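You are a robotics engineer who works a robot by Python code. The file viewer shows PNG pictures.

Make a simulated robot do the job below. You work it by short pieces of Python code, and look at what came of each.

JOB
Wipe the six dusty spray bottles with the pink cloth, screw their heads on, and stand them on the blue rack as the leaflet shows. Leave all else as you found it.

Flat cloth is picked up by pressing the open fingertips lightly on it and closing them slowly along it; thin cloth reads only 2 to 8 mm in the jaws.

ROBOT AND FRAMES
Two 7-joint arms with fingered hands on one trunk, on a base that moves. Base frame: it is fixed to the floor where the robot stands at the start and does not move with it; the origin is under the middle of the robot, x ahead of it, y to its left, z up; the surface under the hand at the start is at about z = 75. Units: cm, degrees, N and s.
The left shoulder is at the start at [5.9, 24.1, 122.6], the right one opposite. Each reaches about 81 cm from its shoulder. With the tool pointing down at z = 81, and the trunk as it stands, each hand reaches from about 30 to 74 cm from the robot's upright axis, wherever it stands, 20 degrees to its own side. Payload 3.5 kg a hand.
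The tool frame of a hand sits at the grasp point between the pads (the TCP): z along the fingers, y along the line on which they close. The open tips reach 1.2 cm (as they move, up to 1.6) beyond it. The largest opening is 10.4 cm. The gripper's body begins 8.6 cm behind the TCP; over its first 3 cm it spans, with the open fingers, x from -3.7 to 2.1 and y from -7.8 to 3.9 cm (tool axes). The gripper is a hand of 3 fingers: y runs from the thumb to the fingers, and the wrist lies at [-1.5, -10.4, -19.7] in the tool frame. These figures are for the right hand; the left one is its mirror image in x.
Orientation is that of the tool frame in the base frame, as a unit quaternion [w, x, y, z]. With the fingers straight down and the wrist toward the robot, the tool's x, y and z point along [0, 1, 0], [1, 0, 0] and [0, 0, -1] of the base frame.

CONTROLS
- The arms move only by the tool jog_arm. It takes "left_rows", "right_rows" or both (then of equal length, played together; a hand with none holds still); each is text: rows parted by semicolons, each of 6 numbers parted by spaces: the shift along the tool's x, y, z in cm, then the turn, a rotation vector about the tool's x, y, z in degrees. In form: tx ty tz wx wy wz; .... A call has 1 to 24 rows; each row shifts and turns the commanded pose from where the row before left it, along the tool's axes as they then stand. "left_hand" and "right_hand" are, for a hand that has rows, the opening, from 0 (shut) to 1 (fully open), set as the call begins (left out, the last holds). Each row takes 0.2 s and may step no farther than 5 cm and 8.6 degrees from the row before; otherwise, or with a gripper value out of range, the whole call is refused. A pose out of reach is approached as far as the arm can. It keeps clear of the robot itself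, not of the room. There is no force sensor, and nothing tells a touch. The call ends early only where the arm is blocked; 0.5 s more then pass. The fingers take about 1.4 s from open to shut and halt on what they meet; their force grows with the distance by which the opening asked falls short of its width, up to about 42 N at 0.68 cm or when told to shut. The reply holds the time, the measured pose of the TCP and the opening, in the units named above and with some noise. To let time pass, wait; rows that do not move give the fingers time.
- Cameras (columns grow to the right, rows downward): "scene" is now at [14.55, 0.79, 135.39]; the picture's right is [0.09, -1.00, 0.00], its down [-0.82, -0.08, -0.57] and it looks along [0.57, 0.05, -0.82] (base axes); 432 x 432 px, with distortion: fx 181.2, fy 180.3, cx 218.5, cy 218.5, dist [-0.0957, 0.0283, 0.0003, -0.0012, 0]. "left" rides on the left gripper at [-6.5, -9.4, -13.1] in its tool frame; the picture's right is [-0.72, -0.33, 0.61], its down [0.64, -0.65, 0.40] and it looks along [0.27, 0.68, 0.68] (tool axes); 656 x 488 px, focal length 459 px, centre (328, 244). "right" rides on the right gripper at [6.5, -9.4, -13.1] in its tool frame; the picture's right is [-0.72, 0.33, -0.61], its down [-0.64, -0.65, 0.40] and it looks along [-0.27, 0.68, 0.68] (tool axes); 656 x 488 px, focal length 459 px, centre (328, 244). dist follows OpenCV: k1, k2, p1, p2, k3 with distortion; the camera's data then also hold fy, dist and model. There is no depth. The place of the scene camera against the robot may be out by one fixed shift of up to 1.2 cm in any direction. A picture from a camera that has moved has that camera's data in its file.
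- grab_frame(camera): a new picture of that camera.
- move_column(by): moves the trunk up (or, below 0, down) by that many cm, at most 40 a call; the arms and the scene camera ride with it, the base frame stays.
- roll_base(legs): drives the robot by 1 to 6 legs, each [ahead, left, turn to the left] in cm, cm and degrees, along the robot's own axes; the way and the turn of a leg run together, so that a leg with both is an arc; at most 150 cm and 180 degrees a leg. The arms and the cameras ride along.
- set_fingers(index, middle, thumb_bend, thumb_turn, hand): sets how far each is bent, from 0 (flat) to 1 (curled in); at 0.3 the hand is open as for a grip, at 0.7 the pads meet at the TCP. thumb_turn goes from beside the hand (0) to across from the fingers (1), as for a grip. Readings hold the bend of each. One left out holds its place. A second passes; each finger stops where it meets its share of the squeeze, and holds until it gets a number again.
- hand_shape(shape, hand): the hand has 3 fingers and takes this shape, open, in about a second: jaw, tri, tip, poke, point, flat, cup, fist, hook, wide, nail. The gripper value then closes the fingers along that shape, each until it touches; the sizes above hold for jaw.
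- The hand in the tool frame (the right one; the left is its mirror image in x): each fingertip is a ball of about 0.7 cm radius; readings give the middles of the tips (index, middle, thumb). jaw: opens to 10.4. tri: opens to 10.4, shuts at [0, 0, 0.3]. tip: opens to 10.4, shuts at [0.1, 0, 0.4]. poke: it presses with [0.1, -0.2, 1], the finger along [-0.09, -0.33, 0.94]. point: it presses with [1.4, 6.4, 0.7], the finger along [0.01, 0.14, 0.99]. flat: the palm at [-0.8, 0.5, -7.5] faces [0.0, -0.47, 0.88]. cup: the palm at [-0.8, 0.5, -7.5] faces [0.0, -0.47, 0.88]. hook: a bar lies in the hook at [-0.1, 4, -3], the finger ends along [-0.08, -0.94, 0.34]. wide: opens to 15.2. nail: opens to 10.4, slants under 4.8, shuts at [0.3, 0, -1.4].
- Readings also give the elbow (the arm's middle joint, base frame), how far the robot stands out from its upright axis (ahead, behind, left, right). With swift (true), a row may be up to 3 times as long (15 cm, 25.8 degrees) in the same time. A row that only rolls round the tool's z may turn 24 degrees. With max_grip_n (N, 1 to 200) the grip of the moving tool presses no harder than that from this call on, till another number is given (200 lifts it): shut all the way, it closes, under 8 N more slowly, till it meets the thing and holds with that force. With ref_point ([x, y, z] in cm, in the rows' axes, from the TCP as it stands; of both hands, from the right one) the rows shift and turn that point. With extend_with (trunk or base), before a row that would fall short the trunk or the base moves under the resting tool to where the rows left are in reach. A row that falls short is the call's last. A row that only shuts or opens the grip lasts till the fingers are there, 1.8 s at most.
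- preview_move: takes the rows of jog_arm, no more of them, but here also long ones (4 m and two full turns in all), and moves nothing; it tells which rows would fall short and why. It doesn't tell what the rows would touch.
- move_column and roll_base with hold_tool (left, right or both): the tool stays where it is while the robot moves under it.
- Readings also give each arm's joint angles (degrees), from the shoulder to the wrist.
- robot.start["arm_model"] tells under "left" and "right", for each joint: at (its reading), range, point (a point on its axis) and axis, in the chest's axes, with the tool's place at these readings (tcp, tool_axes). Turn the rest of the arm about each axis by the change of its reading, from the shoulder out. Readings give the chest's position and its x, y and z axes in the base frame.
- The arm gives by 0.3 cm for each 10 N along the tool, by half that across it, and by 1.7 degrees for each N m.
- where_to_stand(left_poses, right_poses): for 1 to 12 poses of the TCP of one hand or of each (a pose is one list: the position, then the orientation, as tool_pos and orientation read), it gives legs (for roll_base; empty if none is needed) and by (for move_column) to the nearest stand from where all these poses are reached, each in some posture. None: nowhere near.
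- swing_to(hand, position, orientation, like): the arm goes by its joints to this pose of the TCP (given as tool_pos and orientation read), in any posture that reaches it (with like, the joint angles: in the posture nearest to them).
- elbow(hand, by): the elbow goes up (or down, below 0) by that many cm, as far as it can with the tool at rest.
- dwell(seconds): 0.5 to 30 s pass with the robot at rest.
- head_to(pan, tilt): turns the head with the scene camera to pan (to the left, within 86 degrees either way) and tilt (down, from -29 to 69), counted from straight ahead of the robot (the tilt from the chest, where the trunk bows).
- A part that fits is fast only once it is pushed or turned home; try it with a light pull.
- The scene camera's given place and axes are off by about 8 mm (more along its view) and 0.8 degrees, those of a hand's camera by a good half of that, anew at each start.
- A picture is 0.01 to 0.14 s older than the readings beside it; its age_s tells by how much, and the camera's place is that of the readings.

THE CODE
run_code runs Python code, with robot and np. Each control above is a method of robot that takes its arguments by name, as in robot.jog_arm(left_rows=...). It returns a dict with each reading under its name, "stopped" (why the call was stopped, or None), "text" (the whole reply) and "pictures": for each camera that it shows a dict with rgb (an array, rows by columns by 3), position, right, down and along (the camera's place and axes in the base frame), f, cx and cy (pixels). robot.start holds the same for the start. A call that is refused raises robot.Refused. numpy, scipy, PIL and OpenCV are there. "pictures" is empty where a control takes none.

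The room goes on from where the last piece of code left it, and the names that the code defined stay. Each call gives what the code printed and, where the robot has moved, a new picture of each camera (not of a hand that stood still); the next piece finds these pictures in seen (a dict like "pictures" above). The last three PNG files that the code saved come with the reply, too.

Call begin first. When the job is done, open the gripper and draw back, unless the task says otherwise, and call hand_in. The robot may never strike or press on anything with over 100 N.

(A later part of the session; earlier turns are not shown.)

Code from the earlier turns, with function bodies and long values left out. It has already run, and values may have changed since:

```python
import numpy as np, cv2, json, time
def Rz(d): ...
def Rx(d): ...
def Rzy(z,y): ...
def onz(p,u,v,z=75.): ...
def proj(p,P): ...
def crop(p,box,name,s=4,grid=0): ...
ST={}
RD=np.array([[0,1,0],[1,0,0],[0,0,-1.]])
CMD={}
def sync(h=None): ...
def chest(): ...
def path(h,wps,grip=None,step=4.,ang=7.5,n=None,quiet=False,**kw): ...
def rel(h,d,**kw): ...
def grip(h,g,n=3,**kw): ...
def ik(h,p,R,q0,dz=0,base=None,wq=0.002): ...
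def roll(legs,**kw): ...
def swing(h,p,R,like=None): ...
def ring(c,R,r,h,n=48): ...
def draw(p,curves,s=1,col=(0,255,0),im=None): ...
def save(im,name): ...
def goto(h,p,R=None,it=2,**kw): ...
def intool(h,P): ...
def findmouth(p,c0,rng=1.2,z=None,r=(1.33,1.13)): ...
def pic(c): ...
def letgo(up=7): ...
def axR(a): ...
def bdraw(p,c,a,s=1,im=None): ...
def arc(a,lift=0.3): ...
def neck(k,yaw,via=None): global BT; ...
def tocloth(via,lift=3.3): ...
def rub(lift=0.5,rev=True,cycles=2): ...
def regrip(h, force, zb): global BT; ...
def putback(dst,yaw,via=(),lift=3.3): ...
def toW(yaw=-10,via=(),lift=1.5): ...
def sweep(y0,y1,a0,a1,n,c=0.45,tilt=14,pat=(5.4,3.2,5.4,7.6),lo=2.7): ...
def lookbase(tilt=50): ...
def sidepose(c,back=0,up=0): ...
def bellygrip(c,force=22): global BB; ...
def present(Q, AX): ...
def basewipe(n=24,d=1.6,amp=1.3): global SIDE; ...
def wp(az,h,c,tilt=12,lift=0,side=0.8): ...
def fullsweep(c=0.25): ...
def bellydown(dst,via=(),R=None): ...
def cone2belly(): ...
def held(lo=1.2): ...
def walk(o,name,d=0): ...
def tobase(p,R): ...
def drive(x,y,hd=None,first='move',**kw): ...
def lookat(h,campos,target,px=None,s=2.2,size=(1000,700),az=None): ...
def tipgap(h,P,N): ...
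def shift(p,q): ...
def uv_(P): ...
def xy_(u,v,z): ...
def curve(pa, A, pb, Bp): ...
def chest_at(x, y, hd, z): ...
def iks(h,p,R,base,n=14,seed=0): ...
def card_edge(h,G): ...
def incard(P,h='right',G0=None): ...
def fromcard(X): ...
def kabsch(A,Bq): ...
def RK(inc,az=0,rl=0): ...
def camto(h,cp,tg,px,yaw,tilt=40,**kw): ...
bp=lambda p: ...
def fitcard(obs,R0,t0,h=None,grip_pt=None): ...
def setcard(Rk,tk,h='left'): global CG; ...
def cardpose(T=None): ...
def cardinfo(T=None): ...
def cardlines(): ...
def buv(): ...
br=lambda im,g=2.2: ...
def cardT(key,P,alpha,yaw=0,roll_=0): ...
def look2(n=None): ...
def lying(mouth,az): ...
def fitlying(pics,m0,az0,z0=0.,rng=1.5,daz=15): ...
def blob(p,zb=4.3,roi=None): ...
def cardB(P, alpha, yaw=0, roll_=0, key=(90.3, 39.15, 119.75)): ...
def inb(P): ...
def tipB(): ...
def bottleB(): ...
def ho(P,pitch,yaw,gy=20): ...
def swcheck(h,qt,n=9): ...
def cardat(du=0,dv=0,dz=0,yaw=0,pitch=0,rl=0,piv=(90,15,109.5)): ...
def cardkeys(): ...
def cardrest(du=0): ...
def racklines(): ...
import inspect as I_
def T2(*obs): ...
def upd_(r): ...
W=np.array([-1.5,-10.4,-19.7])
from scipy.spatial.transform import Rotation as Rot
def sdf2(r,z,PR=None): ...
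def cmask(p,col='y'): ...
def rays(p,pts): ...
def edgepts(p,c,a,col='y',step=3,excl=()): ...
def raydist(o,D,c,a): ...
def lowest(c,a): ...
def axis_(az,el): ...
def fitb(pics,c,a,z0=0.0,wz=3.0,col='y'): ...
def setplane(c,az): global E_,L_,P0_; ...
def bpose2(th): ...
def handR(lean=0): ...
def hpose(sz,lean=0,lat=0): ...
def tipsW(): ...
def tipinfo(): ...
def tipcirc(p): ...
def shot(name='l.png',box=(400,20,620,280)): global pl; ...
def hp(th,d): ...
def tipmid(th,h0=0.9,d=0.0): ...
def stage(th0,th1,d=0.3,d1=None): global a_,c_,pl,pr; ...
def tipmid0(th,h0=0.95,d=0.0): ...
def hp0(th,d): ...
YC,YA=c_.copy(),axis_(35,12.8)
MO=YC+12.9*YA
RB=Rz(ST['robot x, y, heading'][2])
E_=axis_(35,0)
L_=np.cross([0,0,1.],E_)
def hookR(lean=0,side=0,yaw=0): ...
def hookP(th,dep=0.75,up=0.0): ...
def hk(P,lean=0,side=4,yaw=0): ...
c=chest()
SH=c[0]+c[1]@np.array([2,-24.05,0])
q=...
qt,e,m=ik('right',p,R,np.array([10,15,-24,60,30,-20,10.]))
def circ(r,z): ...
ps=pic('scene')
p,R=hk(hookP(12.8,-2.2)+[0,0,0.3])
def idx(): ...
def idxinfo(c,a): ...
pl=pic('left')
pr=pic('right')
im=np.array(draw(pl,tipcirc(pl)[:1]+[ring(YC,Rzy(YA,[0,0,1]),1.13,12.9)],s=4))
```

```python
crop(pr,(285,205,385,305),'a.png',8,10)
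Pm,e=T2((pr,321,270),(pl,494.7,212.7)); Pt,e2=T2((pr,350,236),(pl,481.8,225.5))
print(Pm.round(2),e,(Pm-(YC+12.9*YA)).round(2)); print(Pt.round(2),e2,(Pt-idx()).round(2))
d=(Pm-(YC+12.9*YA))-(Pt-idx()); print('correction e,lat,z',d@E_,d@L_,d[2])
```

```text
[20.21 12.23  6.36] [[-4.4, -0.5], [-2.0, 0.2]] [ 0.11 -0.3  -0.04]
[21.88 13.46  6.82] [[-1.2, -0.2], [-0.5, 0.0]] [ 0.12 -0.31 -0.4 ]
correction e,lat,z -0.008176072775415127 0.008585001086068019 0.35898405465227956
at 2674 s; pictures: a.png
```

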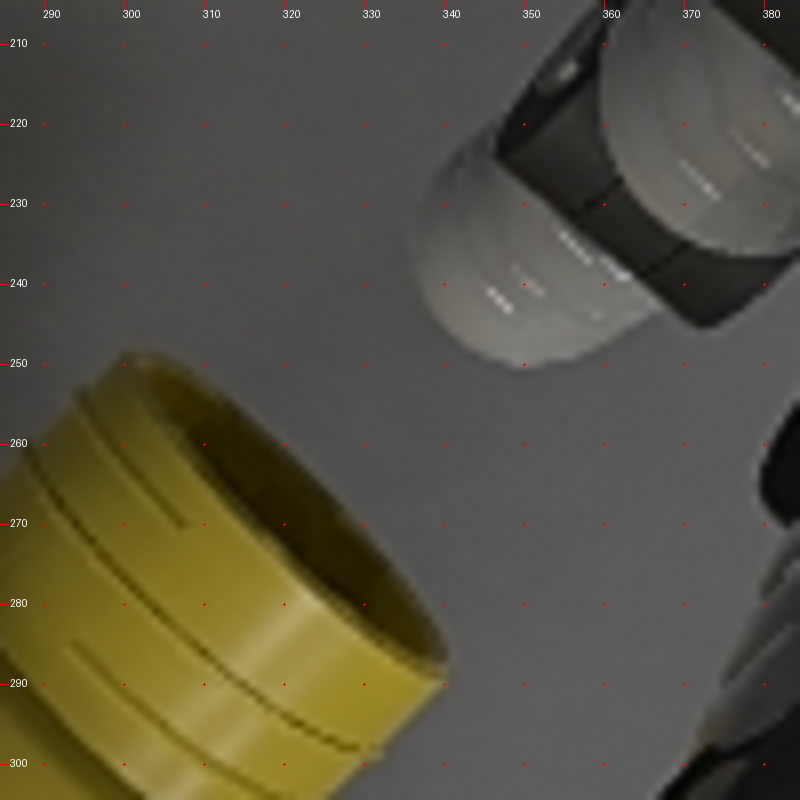

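```python
off=np.zeros(3)
p0_,Rk_=CMD['right'][0].copy(),CMD['right'][1].copy()
i0=idx().copy()
def hkrel(P): return p0_+(P-i0),Rk_
path('right',[hkrel(hookP(12.8,-0.6,0.3)),hkrel(hookP(12.8,0.7,0.15))],step=0.4)
idxinfo(YC,YA)
pl=pic('left'); pr=pic('right'); crop(pr,(285,185,405,305),'a.png',6,10); crop(pl,(440,110,600,260),'b.png',5)
```

```text
Traceback (most recent call last):
  File "code292", line 5, in <module>
    path('right',[hkrel(hookP(12.8,-0.6,0.3)),hkrel(hookP(12.8,0.7,0.15))],step=0.4)
    ~~~~^^^^^^^^^^^^^^^^^^^^^^^^^^^^^^^^^^^^^^^^^^^^^^^^^^^^^^^^^^^^^^^^^^^^^^^^^^^^
Short: chunk 0: right hand would fall short: row 6, 7, 8 (row 6: the arm would meet the robot's body; short by 0.3 cm and 0.0 degrees; no clear posture reaches the last pose from here; with extend_with the robot looks for a place from which the rows are in reach)
right fingertips at the last pose, as now bent (base frame): [[19.6, 12.1, 6.2], [18.1, 11.1, 14.0], [11.6, 7.6, 13.6]]
at 2677 s; pictures: scene
```

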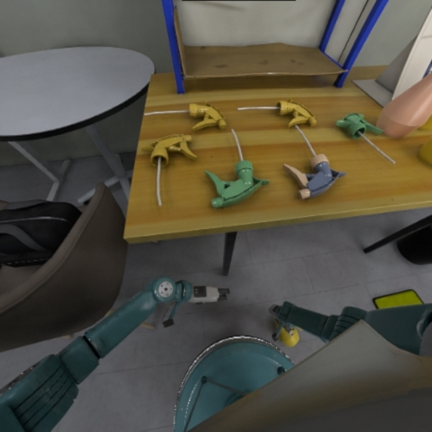

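```python
def rows_for(h,wps,start=None,step=4.5,ang=8):
    p,R=start or CMD[h]; rows=[]
    for P,Q in wps:
        n=max(1,int(np.ceil(max(np.linalg.norm(P-p)/step,np.degrees(Rot.from_matrix(R.T@Q).magnitude())/ang))))
        rv_=Rot.from_matrix(R.T@Q).as_rotvec(); Rs=R.copy(); ps_=p.copy()
        for i in range(1,n+1):
            pi=ps_+(P-ps_)*i/n; Ri=Rs@Rot.from_rotvec(rv_*i/n).as_matrix()
            rows.append(np.r_[R.T@(pi-p),np.degrees(Rot.from_matrix(R.T@Ri).as_rotvec())]); p,R=pi,Ri
    return rows
def prev(h,wps):
    rows=rows_for(h,wps,step=50,ang=90); txt='; '.join(' '.join('%.3f'%v for v in r) for r in rows)
    r=robot.preview_move(**{h+'_rows':txt}); return r['text'][:330]
def hookpath(sh=np.zeros(3),sd=4):
    L=[(12.8,-2.2,0,sd),(12.8,0.75,0,sd),(20,0.75,0,sd-1),(35,0.75,0,sd-4),(50,0.75,0,sd-7),(60,0.7,3,sd-8),(70,0.5,6,sd-8)]
    return [(lambda t:(t[0]+sh,t[1]))(hk(hookP(th,dep,0.15),lean,side)) for th,dep,lean,side in L]
for s in [(0,0),(1.5,-0.5),(2.7,-1.1),(1.5,-2)]:
    print(s,prev('right',hookpath(RB@np.array([s[0],s[1],0]))))
```

```text
(0, 0) right hand would fall short: row 2 (row 2: the arm would meet the robot's body; short by 1.5 cm and 0.0 degrees; another posture of the arm reaches the last pose; with extend_with the robot looks for a place from which the rows are in reach)
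right fingertips at the last pose, as now bent (base frame): [[11.1, 6.2, 12.6], [9.6, 3
(1.5, -0.5) every row is in reach
right fingertips at the last pose, as now bent (base frame): [[12.7, 6.4, 12.6], [11.2, 4.1, 20.2], [4.7, 0.7, 19.1]]
(2.7, -1.1) every row is in reach
right fingertips at the last pose, as now bent (base frame): [[14.0, 6.3, 12.6], [12.5, 4.0, 20.2], [6.0, 0.6, 19.1]]
(1.5, -2) every row is in reach
right fingertips at the last pose, as now bent (base frame): [[13.3, 5.0, 12.6], [11.8, 2.7, 20.2], [5.3, -0.7, 19.1]]
at 2680 s; pictures: scene
```

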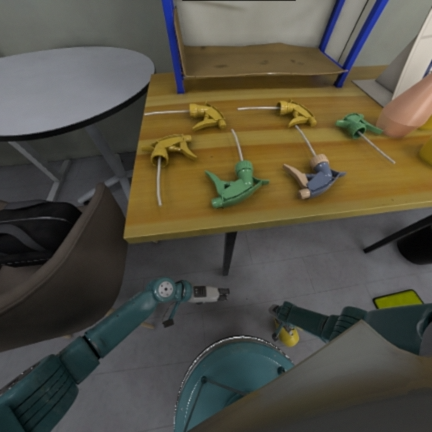

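```python
rel('right',5*E_+np.array([0,0,5.]),step=2)
roll([[-2.2,1.0,0.0]]); RB=Rz(ST['robot x, y, heading'][2]); print(inb(MO))
sync('right')
p,R=hk(hookP(12.8,-2.2)+[0,0,0.3]); goto('right',p,R,it=2,step=1.5); idxinfo(YC,YA)
print(prev('right',hookpath()))
pl=pic('left'); pr=pic('right'); crop(pr,(285,205,385,305),'a.png',8,10); crop(pl,(440,170,520,250),'b.png',10,10)
print(proj(pr,YC+12.9*YA),proj(pr,idx()),proj(pl,YC+12.9*YA),proj(pl,idx()))
```

```text
right at [22.19 14.45 15.81] err [ 0.12 -0.02 -0.19] 0.1 deg gap 9.15 q [9.8, 16.1, -25.1, 62.6, -0.6, -43.6, 19.4]
base [-12.47, 30.72, 25.0] L [23.91 41.09 30.93] R [19.69 14.44 15.87]
[ 21.84 -30.25   6.41]
right goto [17.95 11.56 11.02] err [-0.03 -0.05  0.02] 0.2 q [18.5, 11.2, -25.6, 34.0, -1.9, -24.8, 19.1]
index in bottle: depth -2.22 lat -0.04 up 0.32 [21.84 13.7   7.21] [0.04, 5.85, 0.17]
every row is in reach
right fingertips at the last pose, as now bent (base frame): [[11.2, 6.3, 12.7], [9.6, 4.0, 20.3], [3.2, 0.5, 19.2]]
[313.93 267.41] [350.69 236.15] [473.81 224.83] [460.   235.63]
at 2691 s; pictures: scene, left, a.png, b.png
```

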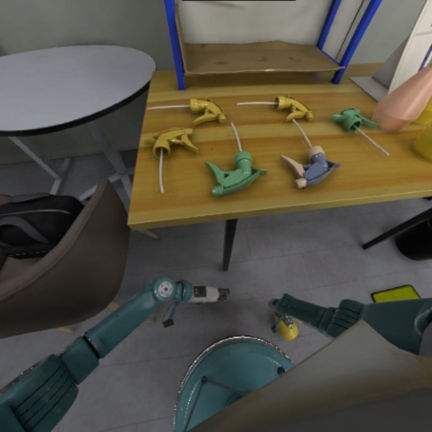

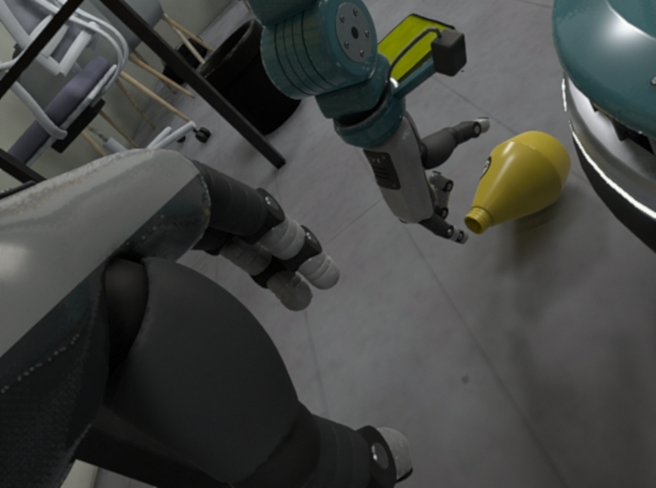

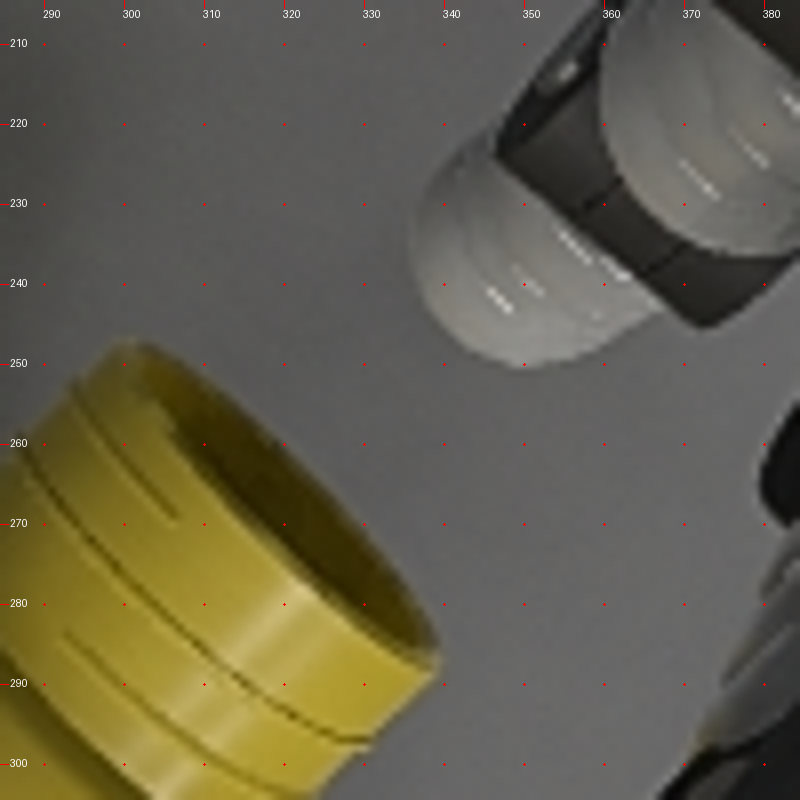

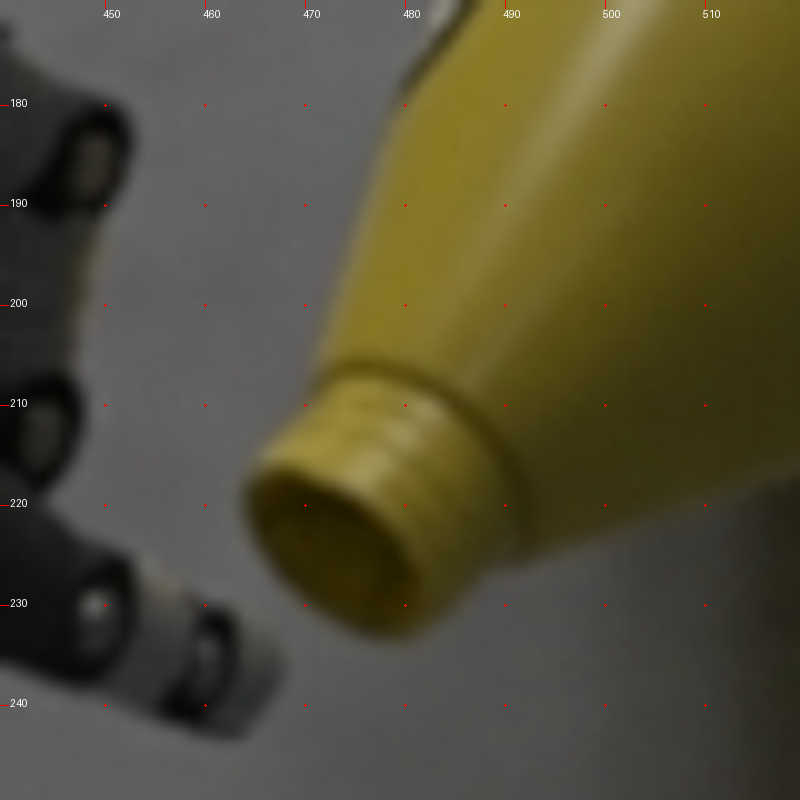

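```python
p0_,Rk_=CMD['right'][0].copy(),CMD['right'][1].copy()
i0=idx().copy()
path('right',[hkrel(hookP(12.8,-0.6,0.3)),hkrel(hookP(12.8,0.7,0.15))],step=0.4)
idxinfo(YC,YA)
pl=pic('left'); pr=pic('right'); crop(pr,(265,165,405,305),'a.png',5,10); crop(pl,(430,110,590,260),'b.png',5)
```

```text
right at [15.59 10.02 10.18] err [-0.04  0.04 -0.03] 0.0 deg gap 9.15 q [19.3, 9.5, -24.8, 25.5, -6.0, -17.8, 21.9]
index in bottle: depth 0.72 lat 0.05 up 0.12 [19.48 12.16  6.37] [0.04, 5.85, 0.17]
at 2697 s; pictures: scene, right, a.png, b.png
```

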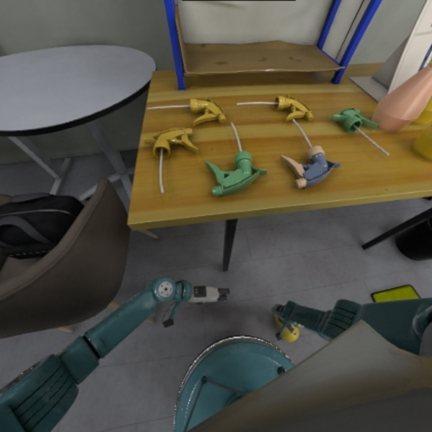

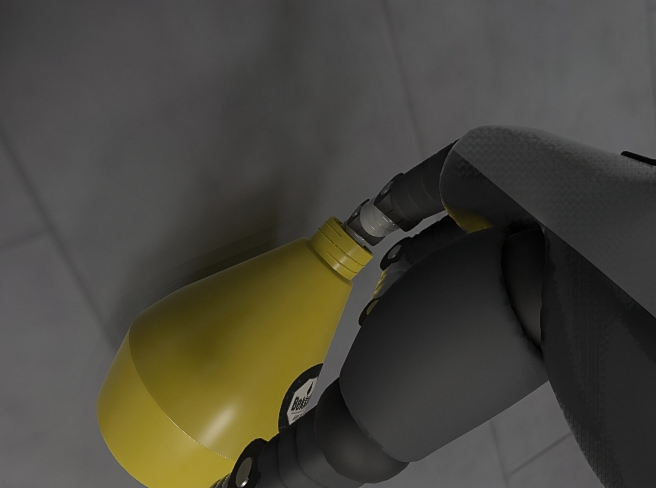

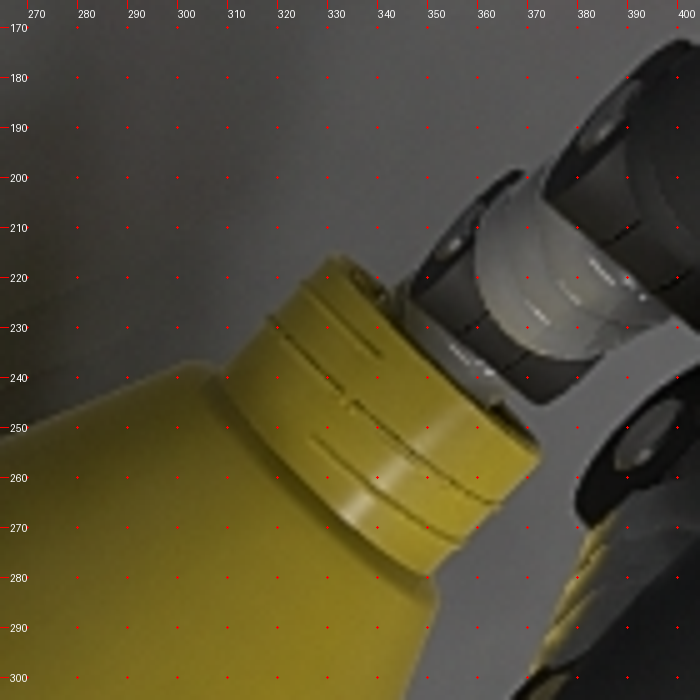

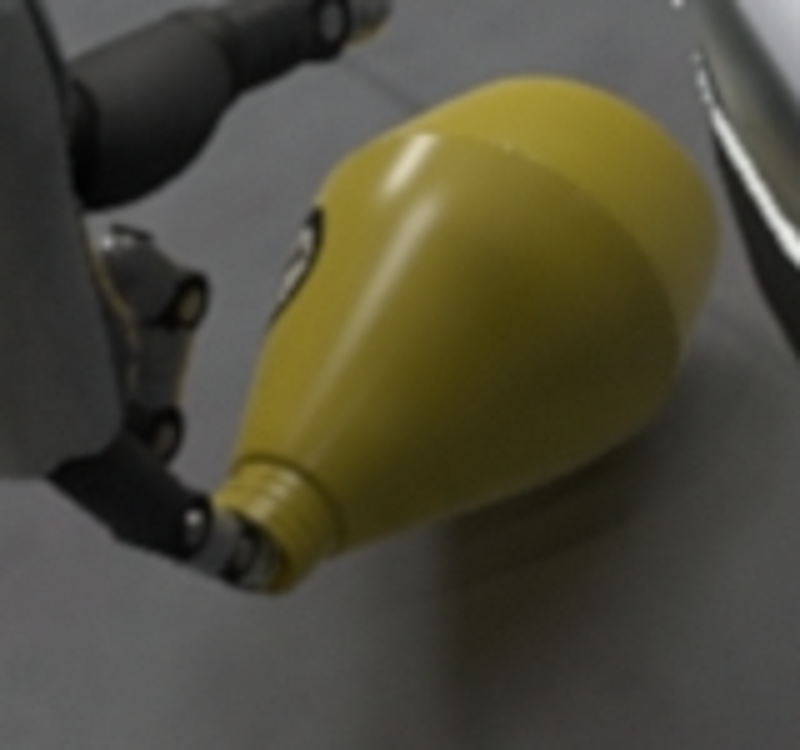

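```python
print(proj(pr,YC+12.9*YA),proj(pr,idx()),proj(pl,YC+12.9*YA),proj(pl,idx()))
f1=fitb([pl],YC,YA); f2=fitb([pl,pr],YC,YA); print(inb(YC)); idxinfo(*f2)
save(bdraw(pr,YC,YA),'r.png')
```

```text
[360.39 222.27] [348.95 233.73] [473.81 224.83] [477.78 219.93]
fit c [  9.06 -32.5    3.37] az 40.9 el 17.3 low 0.00 med 0.09
fit c [  8.62 -32.75   3.11] az 34.0 el 12.7 low -0.43 med 0.15
[  9.45 -32.43   3.55]
index in bottle: depth -0.22 lat 0.45 up 0.38 [19.48 12.16  6.37] [0.04, 5.85, 0.17]
at 2697 s; pictures: r.png
```

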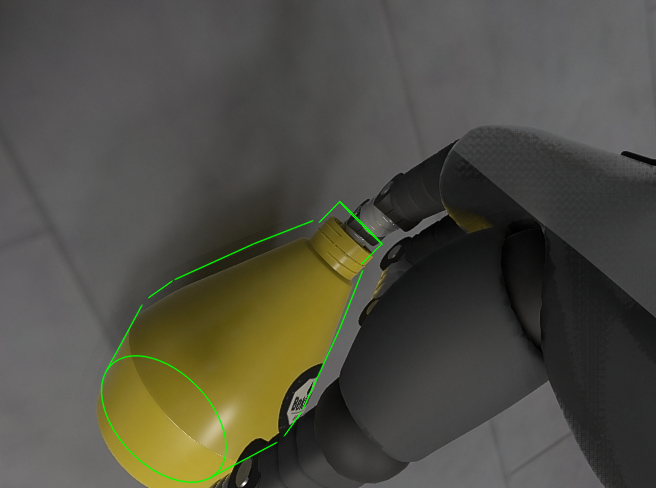

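```python
def hk2(th,dep,up,lean,side):
    P=hookP(th,dep,up); p,R=hk(P,lean,side); pn,Rn=hk(i0,0,4)
    return p+(p0_-pn),R
wps=[hk2(th,0.8+(th-12.8)*0.03,0.2,0,4-(th-12.8)*0.18) for th in (16,20,25,30,35)]
path('right',wps,step=0.6)
pl=pic('left'); pr=pic('right')
t=np.radians(35); a0=axis_(35,35); c0=hookP(35,12.9,0)-0.7*E_
c_,a_=fitb([pl,pr],c0,a0); idxinfo(c_,a_)
crop(pr,(265,165,405,305),'a.png',5,10); crop(pl,(430,60,600,260),'b.png',4)
```

```text
right at [12.65  7.5  13.51] err [ 0.02 -0.06  0.04] 0.1 deg gap 9.15 q [4.9, 19.3, -27.1, 51.4, 6.8, -25.4, 16.1]
fit c [  7.18 -33.73   2.74] az 39.7 el 33.5 low -0.11 med 0.10
index in bottle: depth 0.33 lat -0.01 up -0.02 [16.37  9.88  9.67] [0.04, 5.85, 0.17]
at 2703 s; pictures: scene, right, a.png, b.png
```

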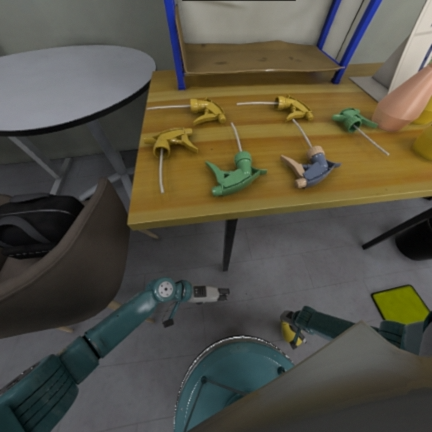

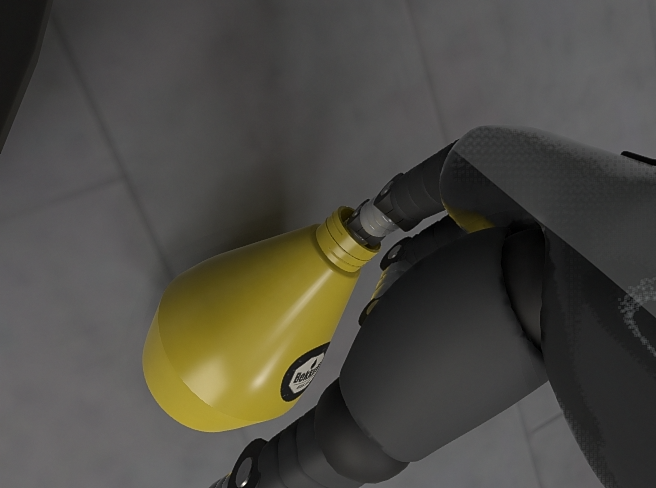

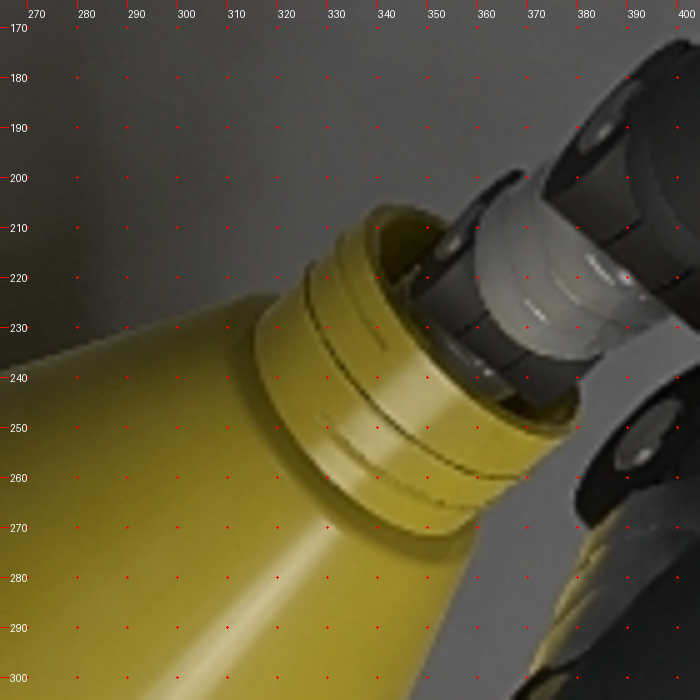

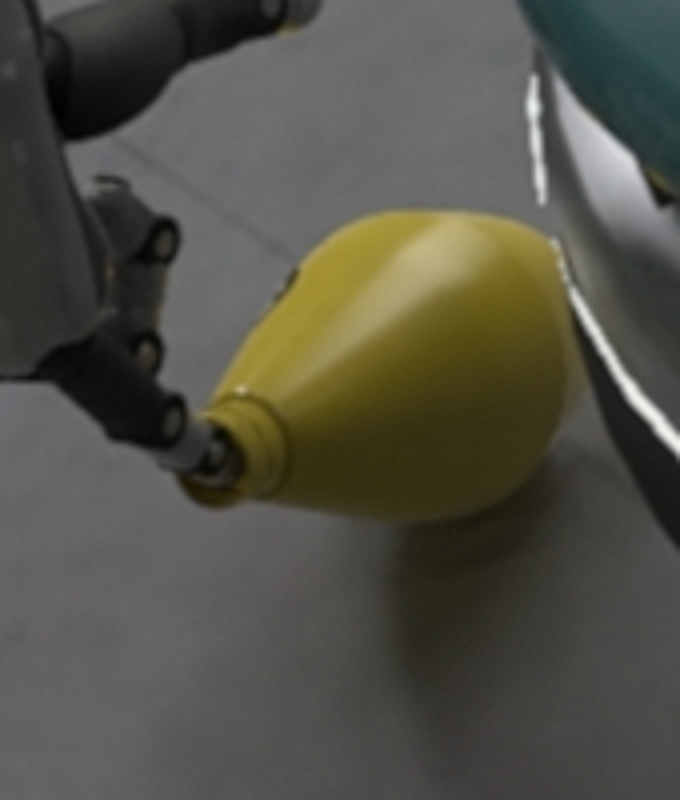

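```python
def arcplan(c,a,ths,dr=0.0,leans=None,sides=None):
    e=np.array([a[0],a[1],0]); e/=np.linalg.norm(e); l=np.cross([0,0,1.],e); n=np.cross(a,l)
    piv=c+0.15*a-3.5*n; th0=np.degrees(np.arcsin(a[2])); t0=idx(); pc,Rc=CMD['right']; tt=np.array(ST['right_fingertips'][0])
    off=pc+Rc@tt-t0; out=[]
    for i,th in enumerate(ths):
        r=Rot.from_rotvec(-l*np.radians(th-th0)).as_matrix()@(t0-piv); r*=1+dr*(i+1)/len(ths)/np.linalg.norm(r)
        R=Rot.from_rotvec(-l*np.radians(leans[i])).as_matrix()@Rot.from_rotvec(-e*np.radians(sides[i])).as_matrix()@Rc
        out.append((piv+r+off-R@tt,R))
    return out
wps=arcplan(c_,a_,[38,44,50,56,61],dr=-0.05,leans=[0,1,3,5,7],sides=[0,-1,-2,-3,-3])
print(prev('right',wps))
path('right',wps,step=0.6)
pl=pic('left'); pr=pic('right')
a0=axis_(40,61); c0=idx()-12.5*a0
c_,a_=fitb([pl,pr],c0,a0); idxinfo(c_,a_)
crop(pr,(265,165,405,305),'a.png',5,10); crop(pl,(430,40,620,240),'b.png',4)
```

```text
every row is in reach
right fingertips at the last pose, as now bent (base frame): [[12.2, 6.4, 12.3], [10.5, 4.1, 19.8], [4.0, 0.7, 18.6]]
right at [ 8.07  3.69 15.47] err [-0.14  0.06 -0.2 ] 0.4 deg gap 9.15 q [-6.8, 24.8, -25.8, 57.4, 9.2, -11.7, 16.2]
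fit c [  6.21 -34.04   1.57] az 39.0 el 61.4 low -0.00 med 0.10
index in bottle: depth 0.75 lat 0.31 up -0.19 [11.99  6.5  12.15] [0.04, 5.85, 0.17]
at 2710 s; pictures: scene, right, a.png, b.png
```

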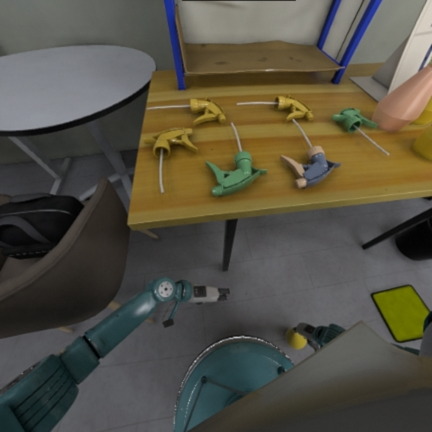

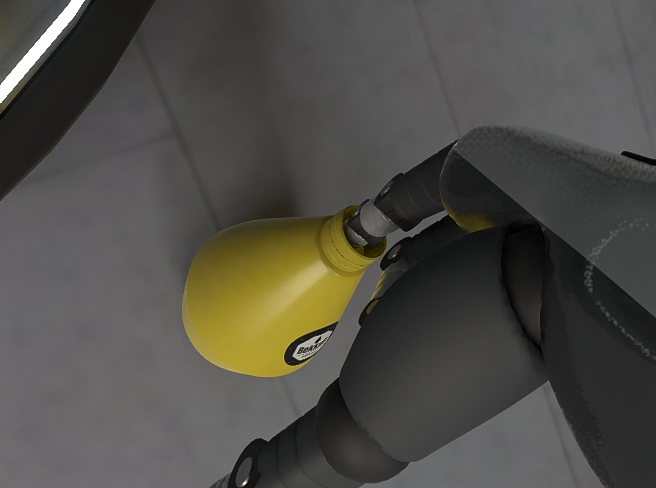

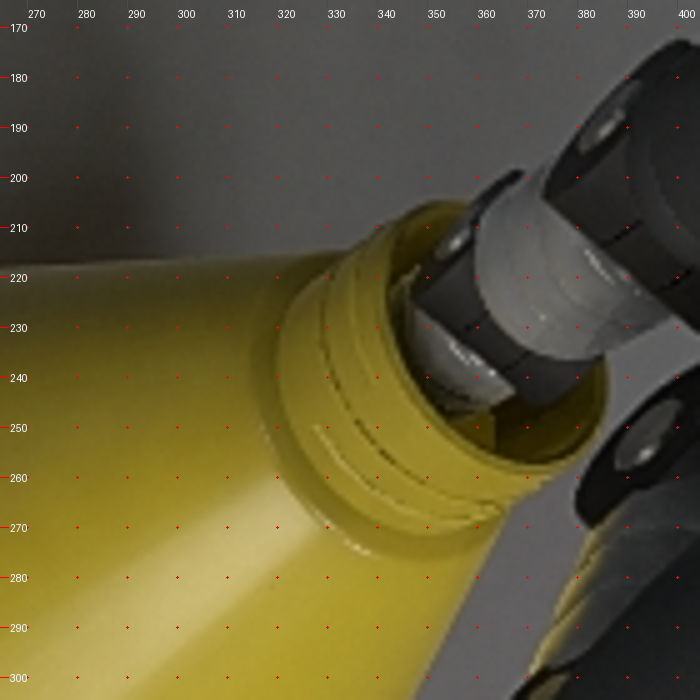

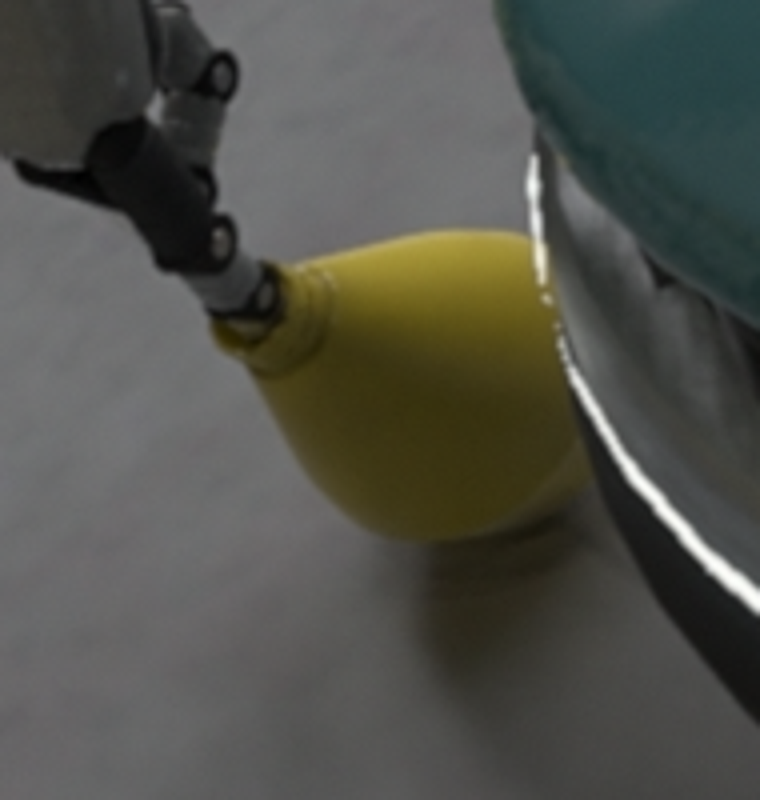

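```python
wps=arcplan(c_,a_,[66,72,78,83],dr=0.55,leans=[2,4,6,7],sides=[0,0,0,0])
p,R=wps[-1]; wps+= [(p+[0,0,1.2],R),(p+[0,0,4],R)]
print(prev('right',wps))
path('right',wps,step=0.5)
upd_(robot.dwell(seconds=1.0))
pl=pic('left'); pr=pic('right')
a0=axis_(40,89); c0=np.array([c_[0],c_[1],0])-1.8*E_
c_,a_=fitb([pr],c0,a0); print(c_)
save(bdraw(pr,c_,a_),'r.png')
```

```text
every row is in reach
right fingertips at the last pose, as now bent (base frame): [[8.5, 3.5, 17.0], [6.1, 0.6, 24.1], [-0.2, -2.7, 22.1]]
right at [ 4.33  0.38 19.78] err [ 0.09 -0.06 -0.01] 0.4 deg gap 9.15 q [-22.0, 25.0, -15.8, 64.8, 6.0, 0.9, 13.3]
fit c [  5.46 -34.    -0.17] az -14.1 el 87.7 low -0.30 med 0.05
[ 6.84  2.22 -0.17]
at 2720 s; pictures: scene, right, r.png
```

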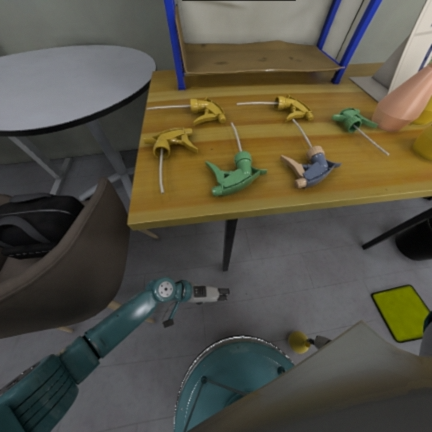

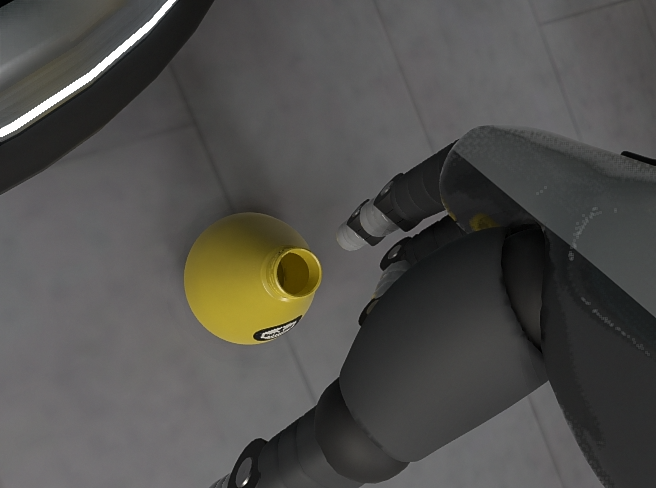

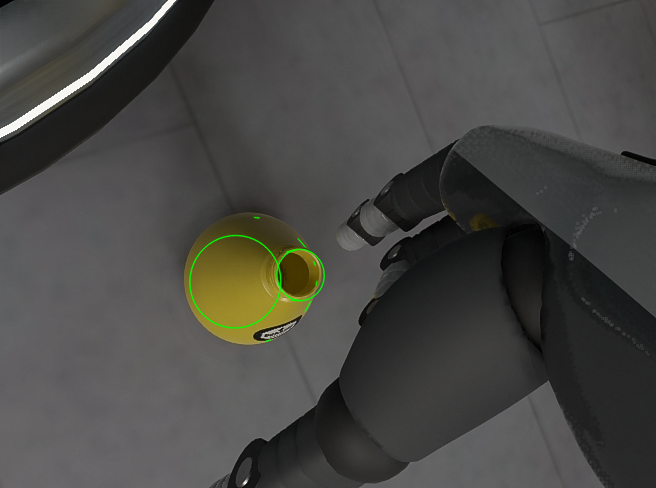

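```python
Y3=np.array([6.9,2.2])
rel('right',np.array([0,0,6.])+6*E_,step=2)
upd_(robot.hand_shape(shape='jaw',hand='right')); sync('right')
roll([[-23.5,-5.5,0.0]]); RB=Rz(ST['robot x, y, heading'][2]); print(inb([*Y3,0]))
sync('right'); sync('left')
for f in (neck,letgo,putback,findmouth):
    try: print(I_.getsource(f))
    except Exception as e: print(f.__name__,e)
RN=RB@RD
goto('right',np.array([*Y3,21.]),RN,it=1); grip('right',0.55,n=3,max_grip_n=12)
pr=pic('right'); m=findmouth(pr,Y3,1.5,12.9); print(m)
```

```text
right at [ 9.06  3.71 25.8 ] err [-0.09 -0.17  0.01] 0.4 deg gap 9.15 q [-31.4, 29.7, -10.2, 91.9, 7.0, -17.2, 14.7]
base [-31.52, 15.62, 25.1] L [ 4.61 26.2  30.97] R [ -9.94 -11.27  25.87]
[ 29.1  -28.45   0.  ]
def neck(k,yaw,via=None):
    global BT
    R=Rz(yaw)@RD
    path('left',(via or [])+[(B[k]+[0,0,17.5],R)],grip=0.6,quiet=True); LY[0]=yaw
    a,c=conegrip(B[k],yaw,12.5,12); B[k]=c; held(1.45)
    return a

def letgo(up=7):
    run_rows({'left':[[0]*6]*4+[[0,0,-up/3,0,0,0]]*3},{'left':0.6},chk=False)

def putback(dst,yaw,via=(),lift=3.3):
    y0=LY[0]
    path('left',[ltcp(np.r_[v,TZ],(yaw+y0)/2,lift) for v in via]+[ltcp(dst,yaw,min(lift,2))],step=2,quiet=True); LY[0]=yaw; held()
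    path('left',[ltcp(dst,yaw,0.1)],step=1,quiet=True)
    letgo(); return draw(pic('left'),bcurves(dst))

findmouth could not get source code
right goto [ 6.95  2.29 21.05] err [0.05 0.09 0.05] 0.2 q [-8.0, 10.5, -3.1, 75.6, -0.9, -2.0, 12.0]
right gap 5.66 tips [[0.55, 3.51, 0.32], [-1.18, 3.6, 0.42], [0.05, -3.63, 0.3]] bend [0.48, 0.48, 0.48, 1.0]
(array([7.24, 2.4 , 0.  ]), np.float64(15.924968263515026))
at 2738 s; pictures: scene, right, left
```

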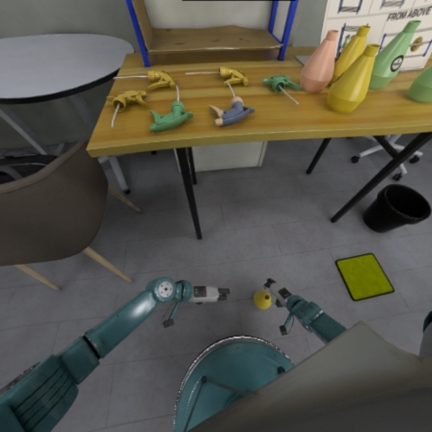

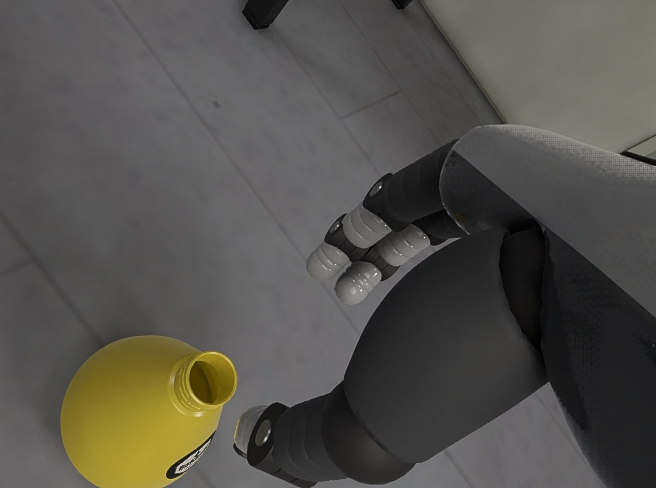

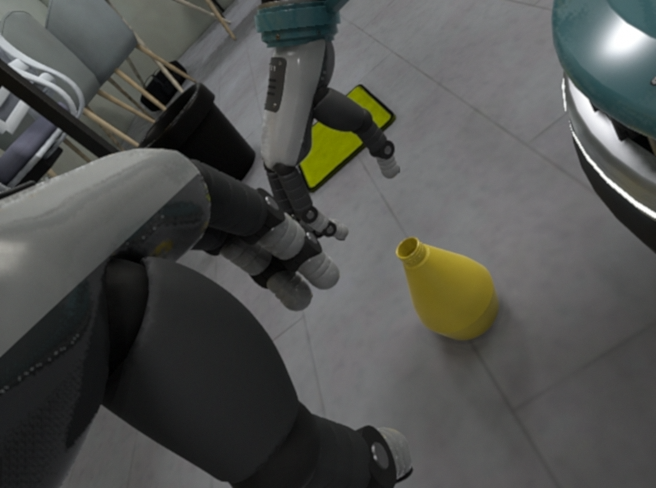

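```python
pl=pic('left')
Pm,e=T2((pr,212,378),(pl,407.5,246.5)); print(Pm,e,onz(pr,212,378,12.9))
goto('right',np.array([7.2,2.35,15.5])+RN@[0.22,0,0],RN,it=1)
pr=pic('right'); m=findmouth(pr,np.array([7.2,2.4]),1.0,12.9); print(m); pl=pic('left')
save(draw(pr,[ring(m[0],np.eye(3),1.33,12.9)]),'r.png'); crop(pl,(340,180,520,360),'a.png',4,10)
print(prev('right',[(np.array([7.2,2.35,12.4]),RN)]))
```

```text
[ 6.84  2.42 13.35] [[-2.4, 1.1], [-1.2, 0.2]] [ 7.2   2.37 12.9 ]
right goto [ 7.11  2.56 15.57] err [0.   0.01 0.07] 0.4 q [4.0, 8.5, -4.6, 51.6, -1.7, 10.1, 11.1]
(array([7.3 , 2.16, 0.  ]), np.float64(15.78080752457872))
every row is in reach
right fingertips at the last pose, as now bent (base frame): [[10.0, 4.4, 12.0], [10.9, 2.9, 12.0], [3.9, 0.9, 12.1]]
at 2741 s; pictures: scene, right, r.png, a.png
```

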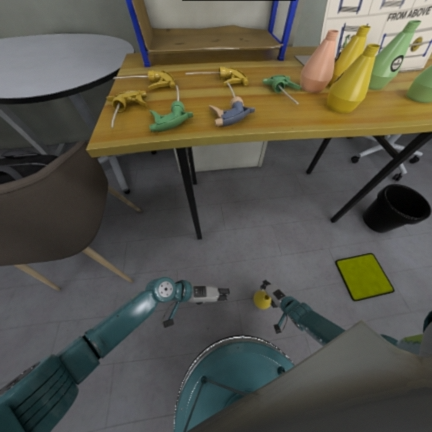

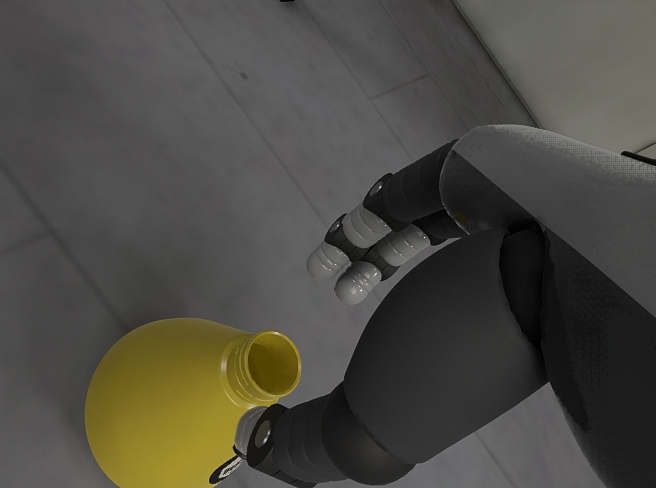

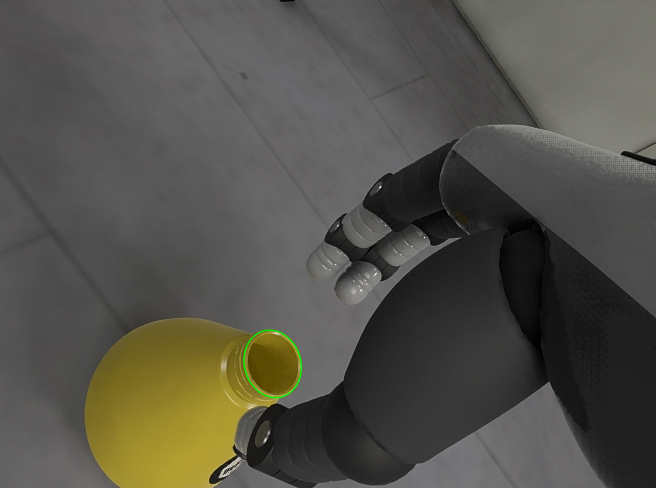

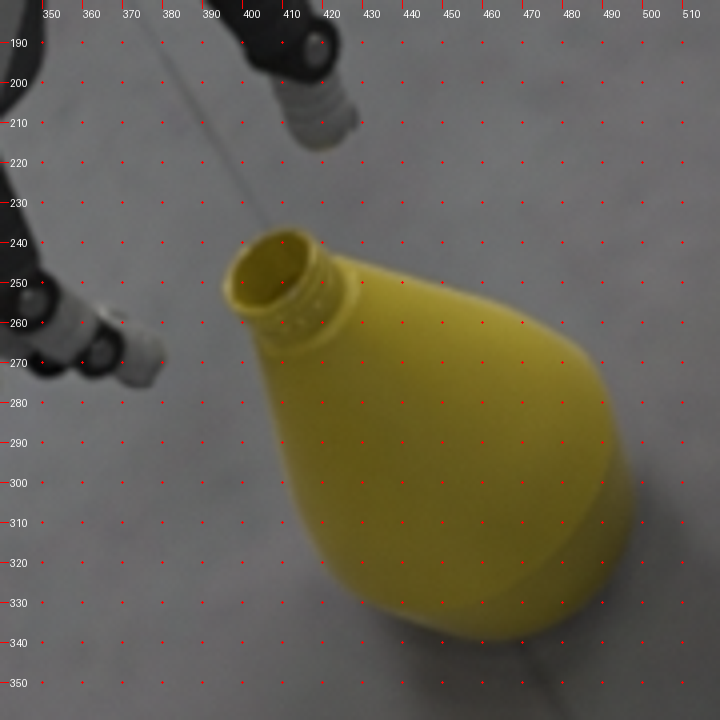

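```python
c=np.array([7.2,2.28,0]); BTr=np.array([-0.2,0,12.5])
goto('right',c-RN@BTr,RN,it=2,step=1.0)
pr=pic('right'); m=findmouth(pr,c[:2],0.8,12.9); print(m,intool('right',m[0]))
save(draw(pr,tipcirc(pr)+[ring(m[0],np.eye(3),1.33,12.9)]),'a.png')
grip('right',0.0,n=6,max_grip_n=12)
rel('right',np.array([0,0,3.]),step=0.8); print(ST['right_finger_gap'],ST['right_fingertips'])
pl=pic('left'); crop(pl,(320,140,540,360),'b.png',3)
```

```text
right goto [ 7.1   2.43 12.33] err [-0.02 -0.03 -0.17] 0.6 q [17.1, 6.7, -4.9, 24.3, -1.9, 23.9, 10.4]
(array([7.32, 2.2 , 0.  ]), np.float64(15.243384341115584)) [-0.35  0.16 12.33]
right gap 1.93 tips [[0.55, 1.45, 0.41], [-1.12, 1.47, 0.32], [0.01, -2.08, 0.24]] bend [0.64, 0.64, 0.6, 1.0]
right at [ 7.25  2.4  15.29] err [ 0.13 -0.06 -0.21] 0.5 deg gap 1.61 q [4.4, 8.4, -4.4, 50.8, -1.3, 10.1, 11.3]
1.61 [[0.7, 1.35, 0.48], [-1.05, 1.35, 0.39], [-0.02, -1.99, 0.29]]
at 2748 s; pictures: scene, right, a.png, b.png
```

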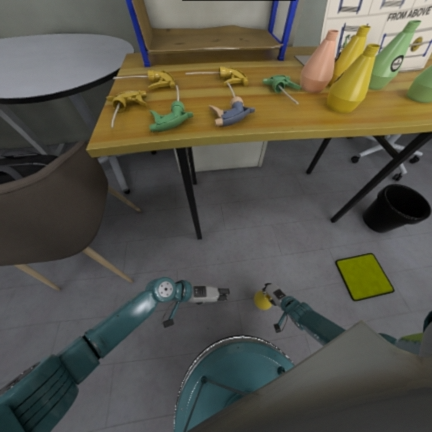

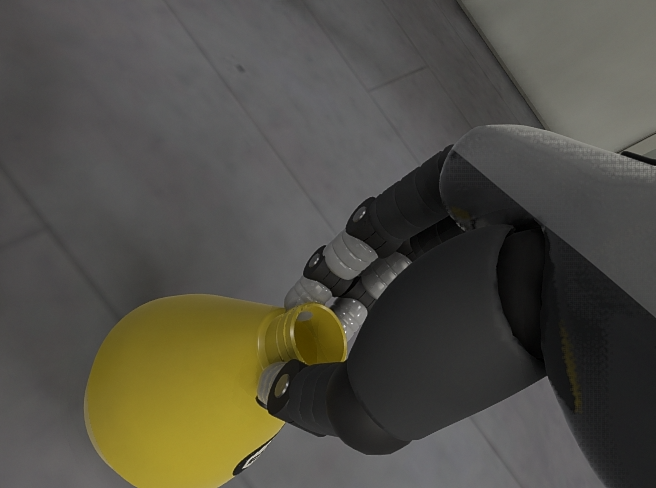

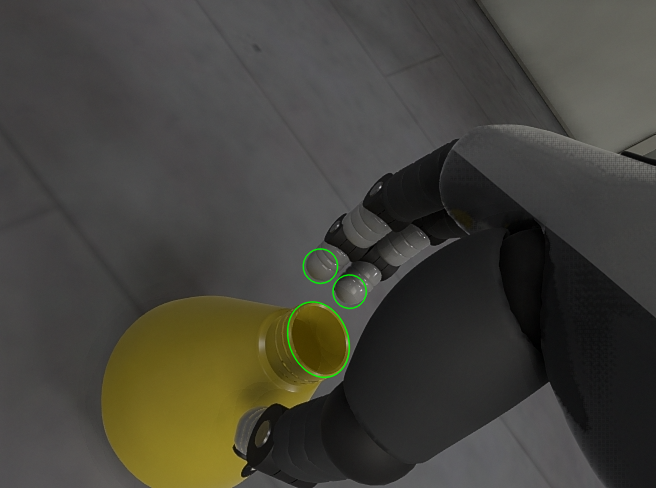

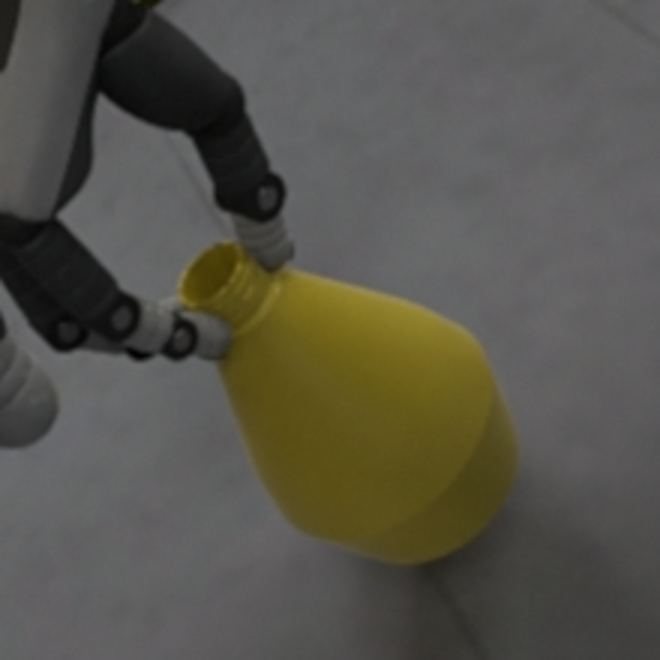

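```python
a=pic('right'); upd_(robot.dwell(seconds=12)); b=pic('right'); print(ST['right_finger_gap'],ST['right_fingertips'])
A=np.array(a['rgb']).astype(float); Bq=np.array(b['rgb']).astype(float)
save(np.hstack([A[250:488,60:400],Bq[250:488,60:400],np.clip(abs(A-Bq)[250:488,60:400]*4,0,255)]).astype(np.uint8),'a.png')
pl=pic('left'); c_,a_=fitb([pl,b],np.array([7.2,2.3,3]),axis_(0,88),wz=0.0)
```

```text
1.7 [[0.61, 1.32, 0.41], [-1.15, 1.26, 0.38], [-0.02, -1.99, 0.29]]
fit c [ 28.97 -27.24   3.7 ] az -61.1 el 84.6 low 3.40 med 0.08
at 2760 s; pictures: scene, a.png
```

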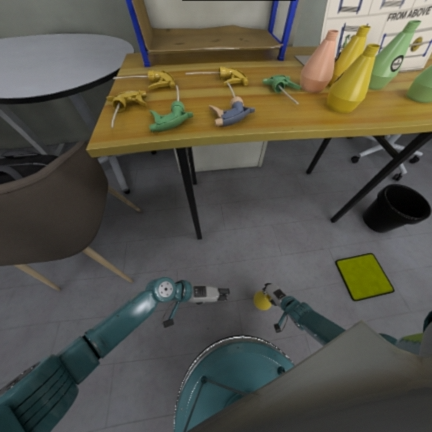

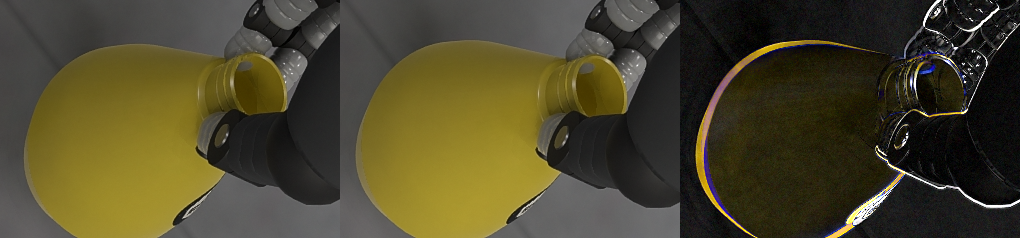

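```python
rel('right',np.array([0,0,-2.9]),step=0.7); grip('right',0.3,n=3); grip('right',0.55,n=3)
upd_(robot.dwell(seconds=0.5))
p,R=tobase((38,18,72),Rz(-10)@RD@Rx(25)); qt,e,m=ik('left',p,R,np.array([25,18,-8,130,12,-100,20.])); print(qt.round(0),e,m); swcheck('left',qt)
pr=pic('right'); m=findmouth(pr,np.array([7.2,2.3]),1.2,12.9); print(m,intool('right',m[0]))
```

```text
right at [ 7.27  2.42 12.68] err [ 0.15 -0.04  0.08] 0.5 deg gap 1.74 q [14.9, 7.0, -5.0, 28.9, -1.7, 21.7, 10.7]
right gap 3.32 tips [[0.6, 2.31, 0.38], [-1.16, 2.31, 0.44], [0.06, -2.42, 0.35]] bend [0.58, 0.58, 0.57, 1.0]
right gap 5.62 tips [[0.62, 3.62, 0.36], [-1.09, 3.66, 0.46], [-0.06, -3.7, 0.32]] bend [0.48, 0.48, 0.49, 1.0]
[125.  58. -83. 144.  91. -91.  84.] 4.89678651409155 0.0
0.0 [37. -6. 31.] | 0.12 [41. -3. 37.] | 0.25 [44. -1. 44.] | 0.38 [46.  2. 50.] | 0.5 [46.  5. 56.] | 0.62 [46.  9. 62.] | 0.75 [45. 12. 66.] | 0.88 [43. 15. 70.] | 1.0 [42. 18. 73.] | 
(array([6.54, 3.2 , 0.  ]), np.float64(14.543641848597762)) [ 0.93 -0.14 12.36]
at 2765 s; pictures: scene, right
```

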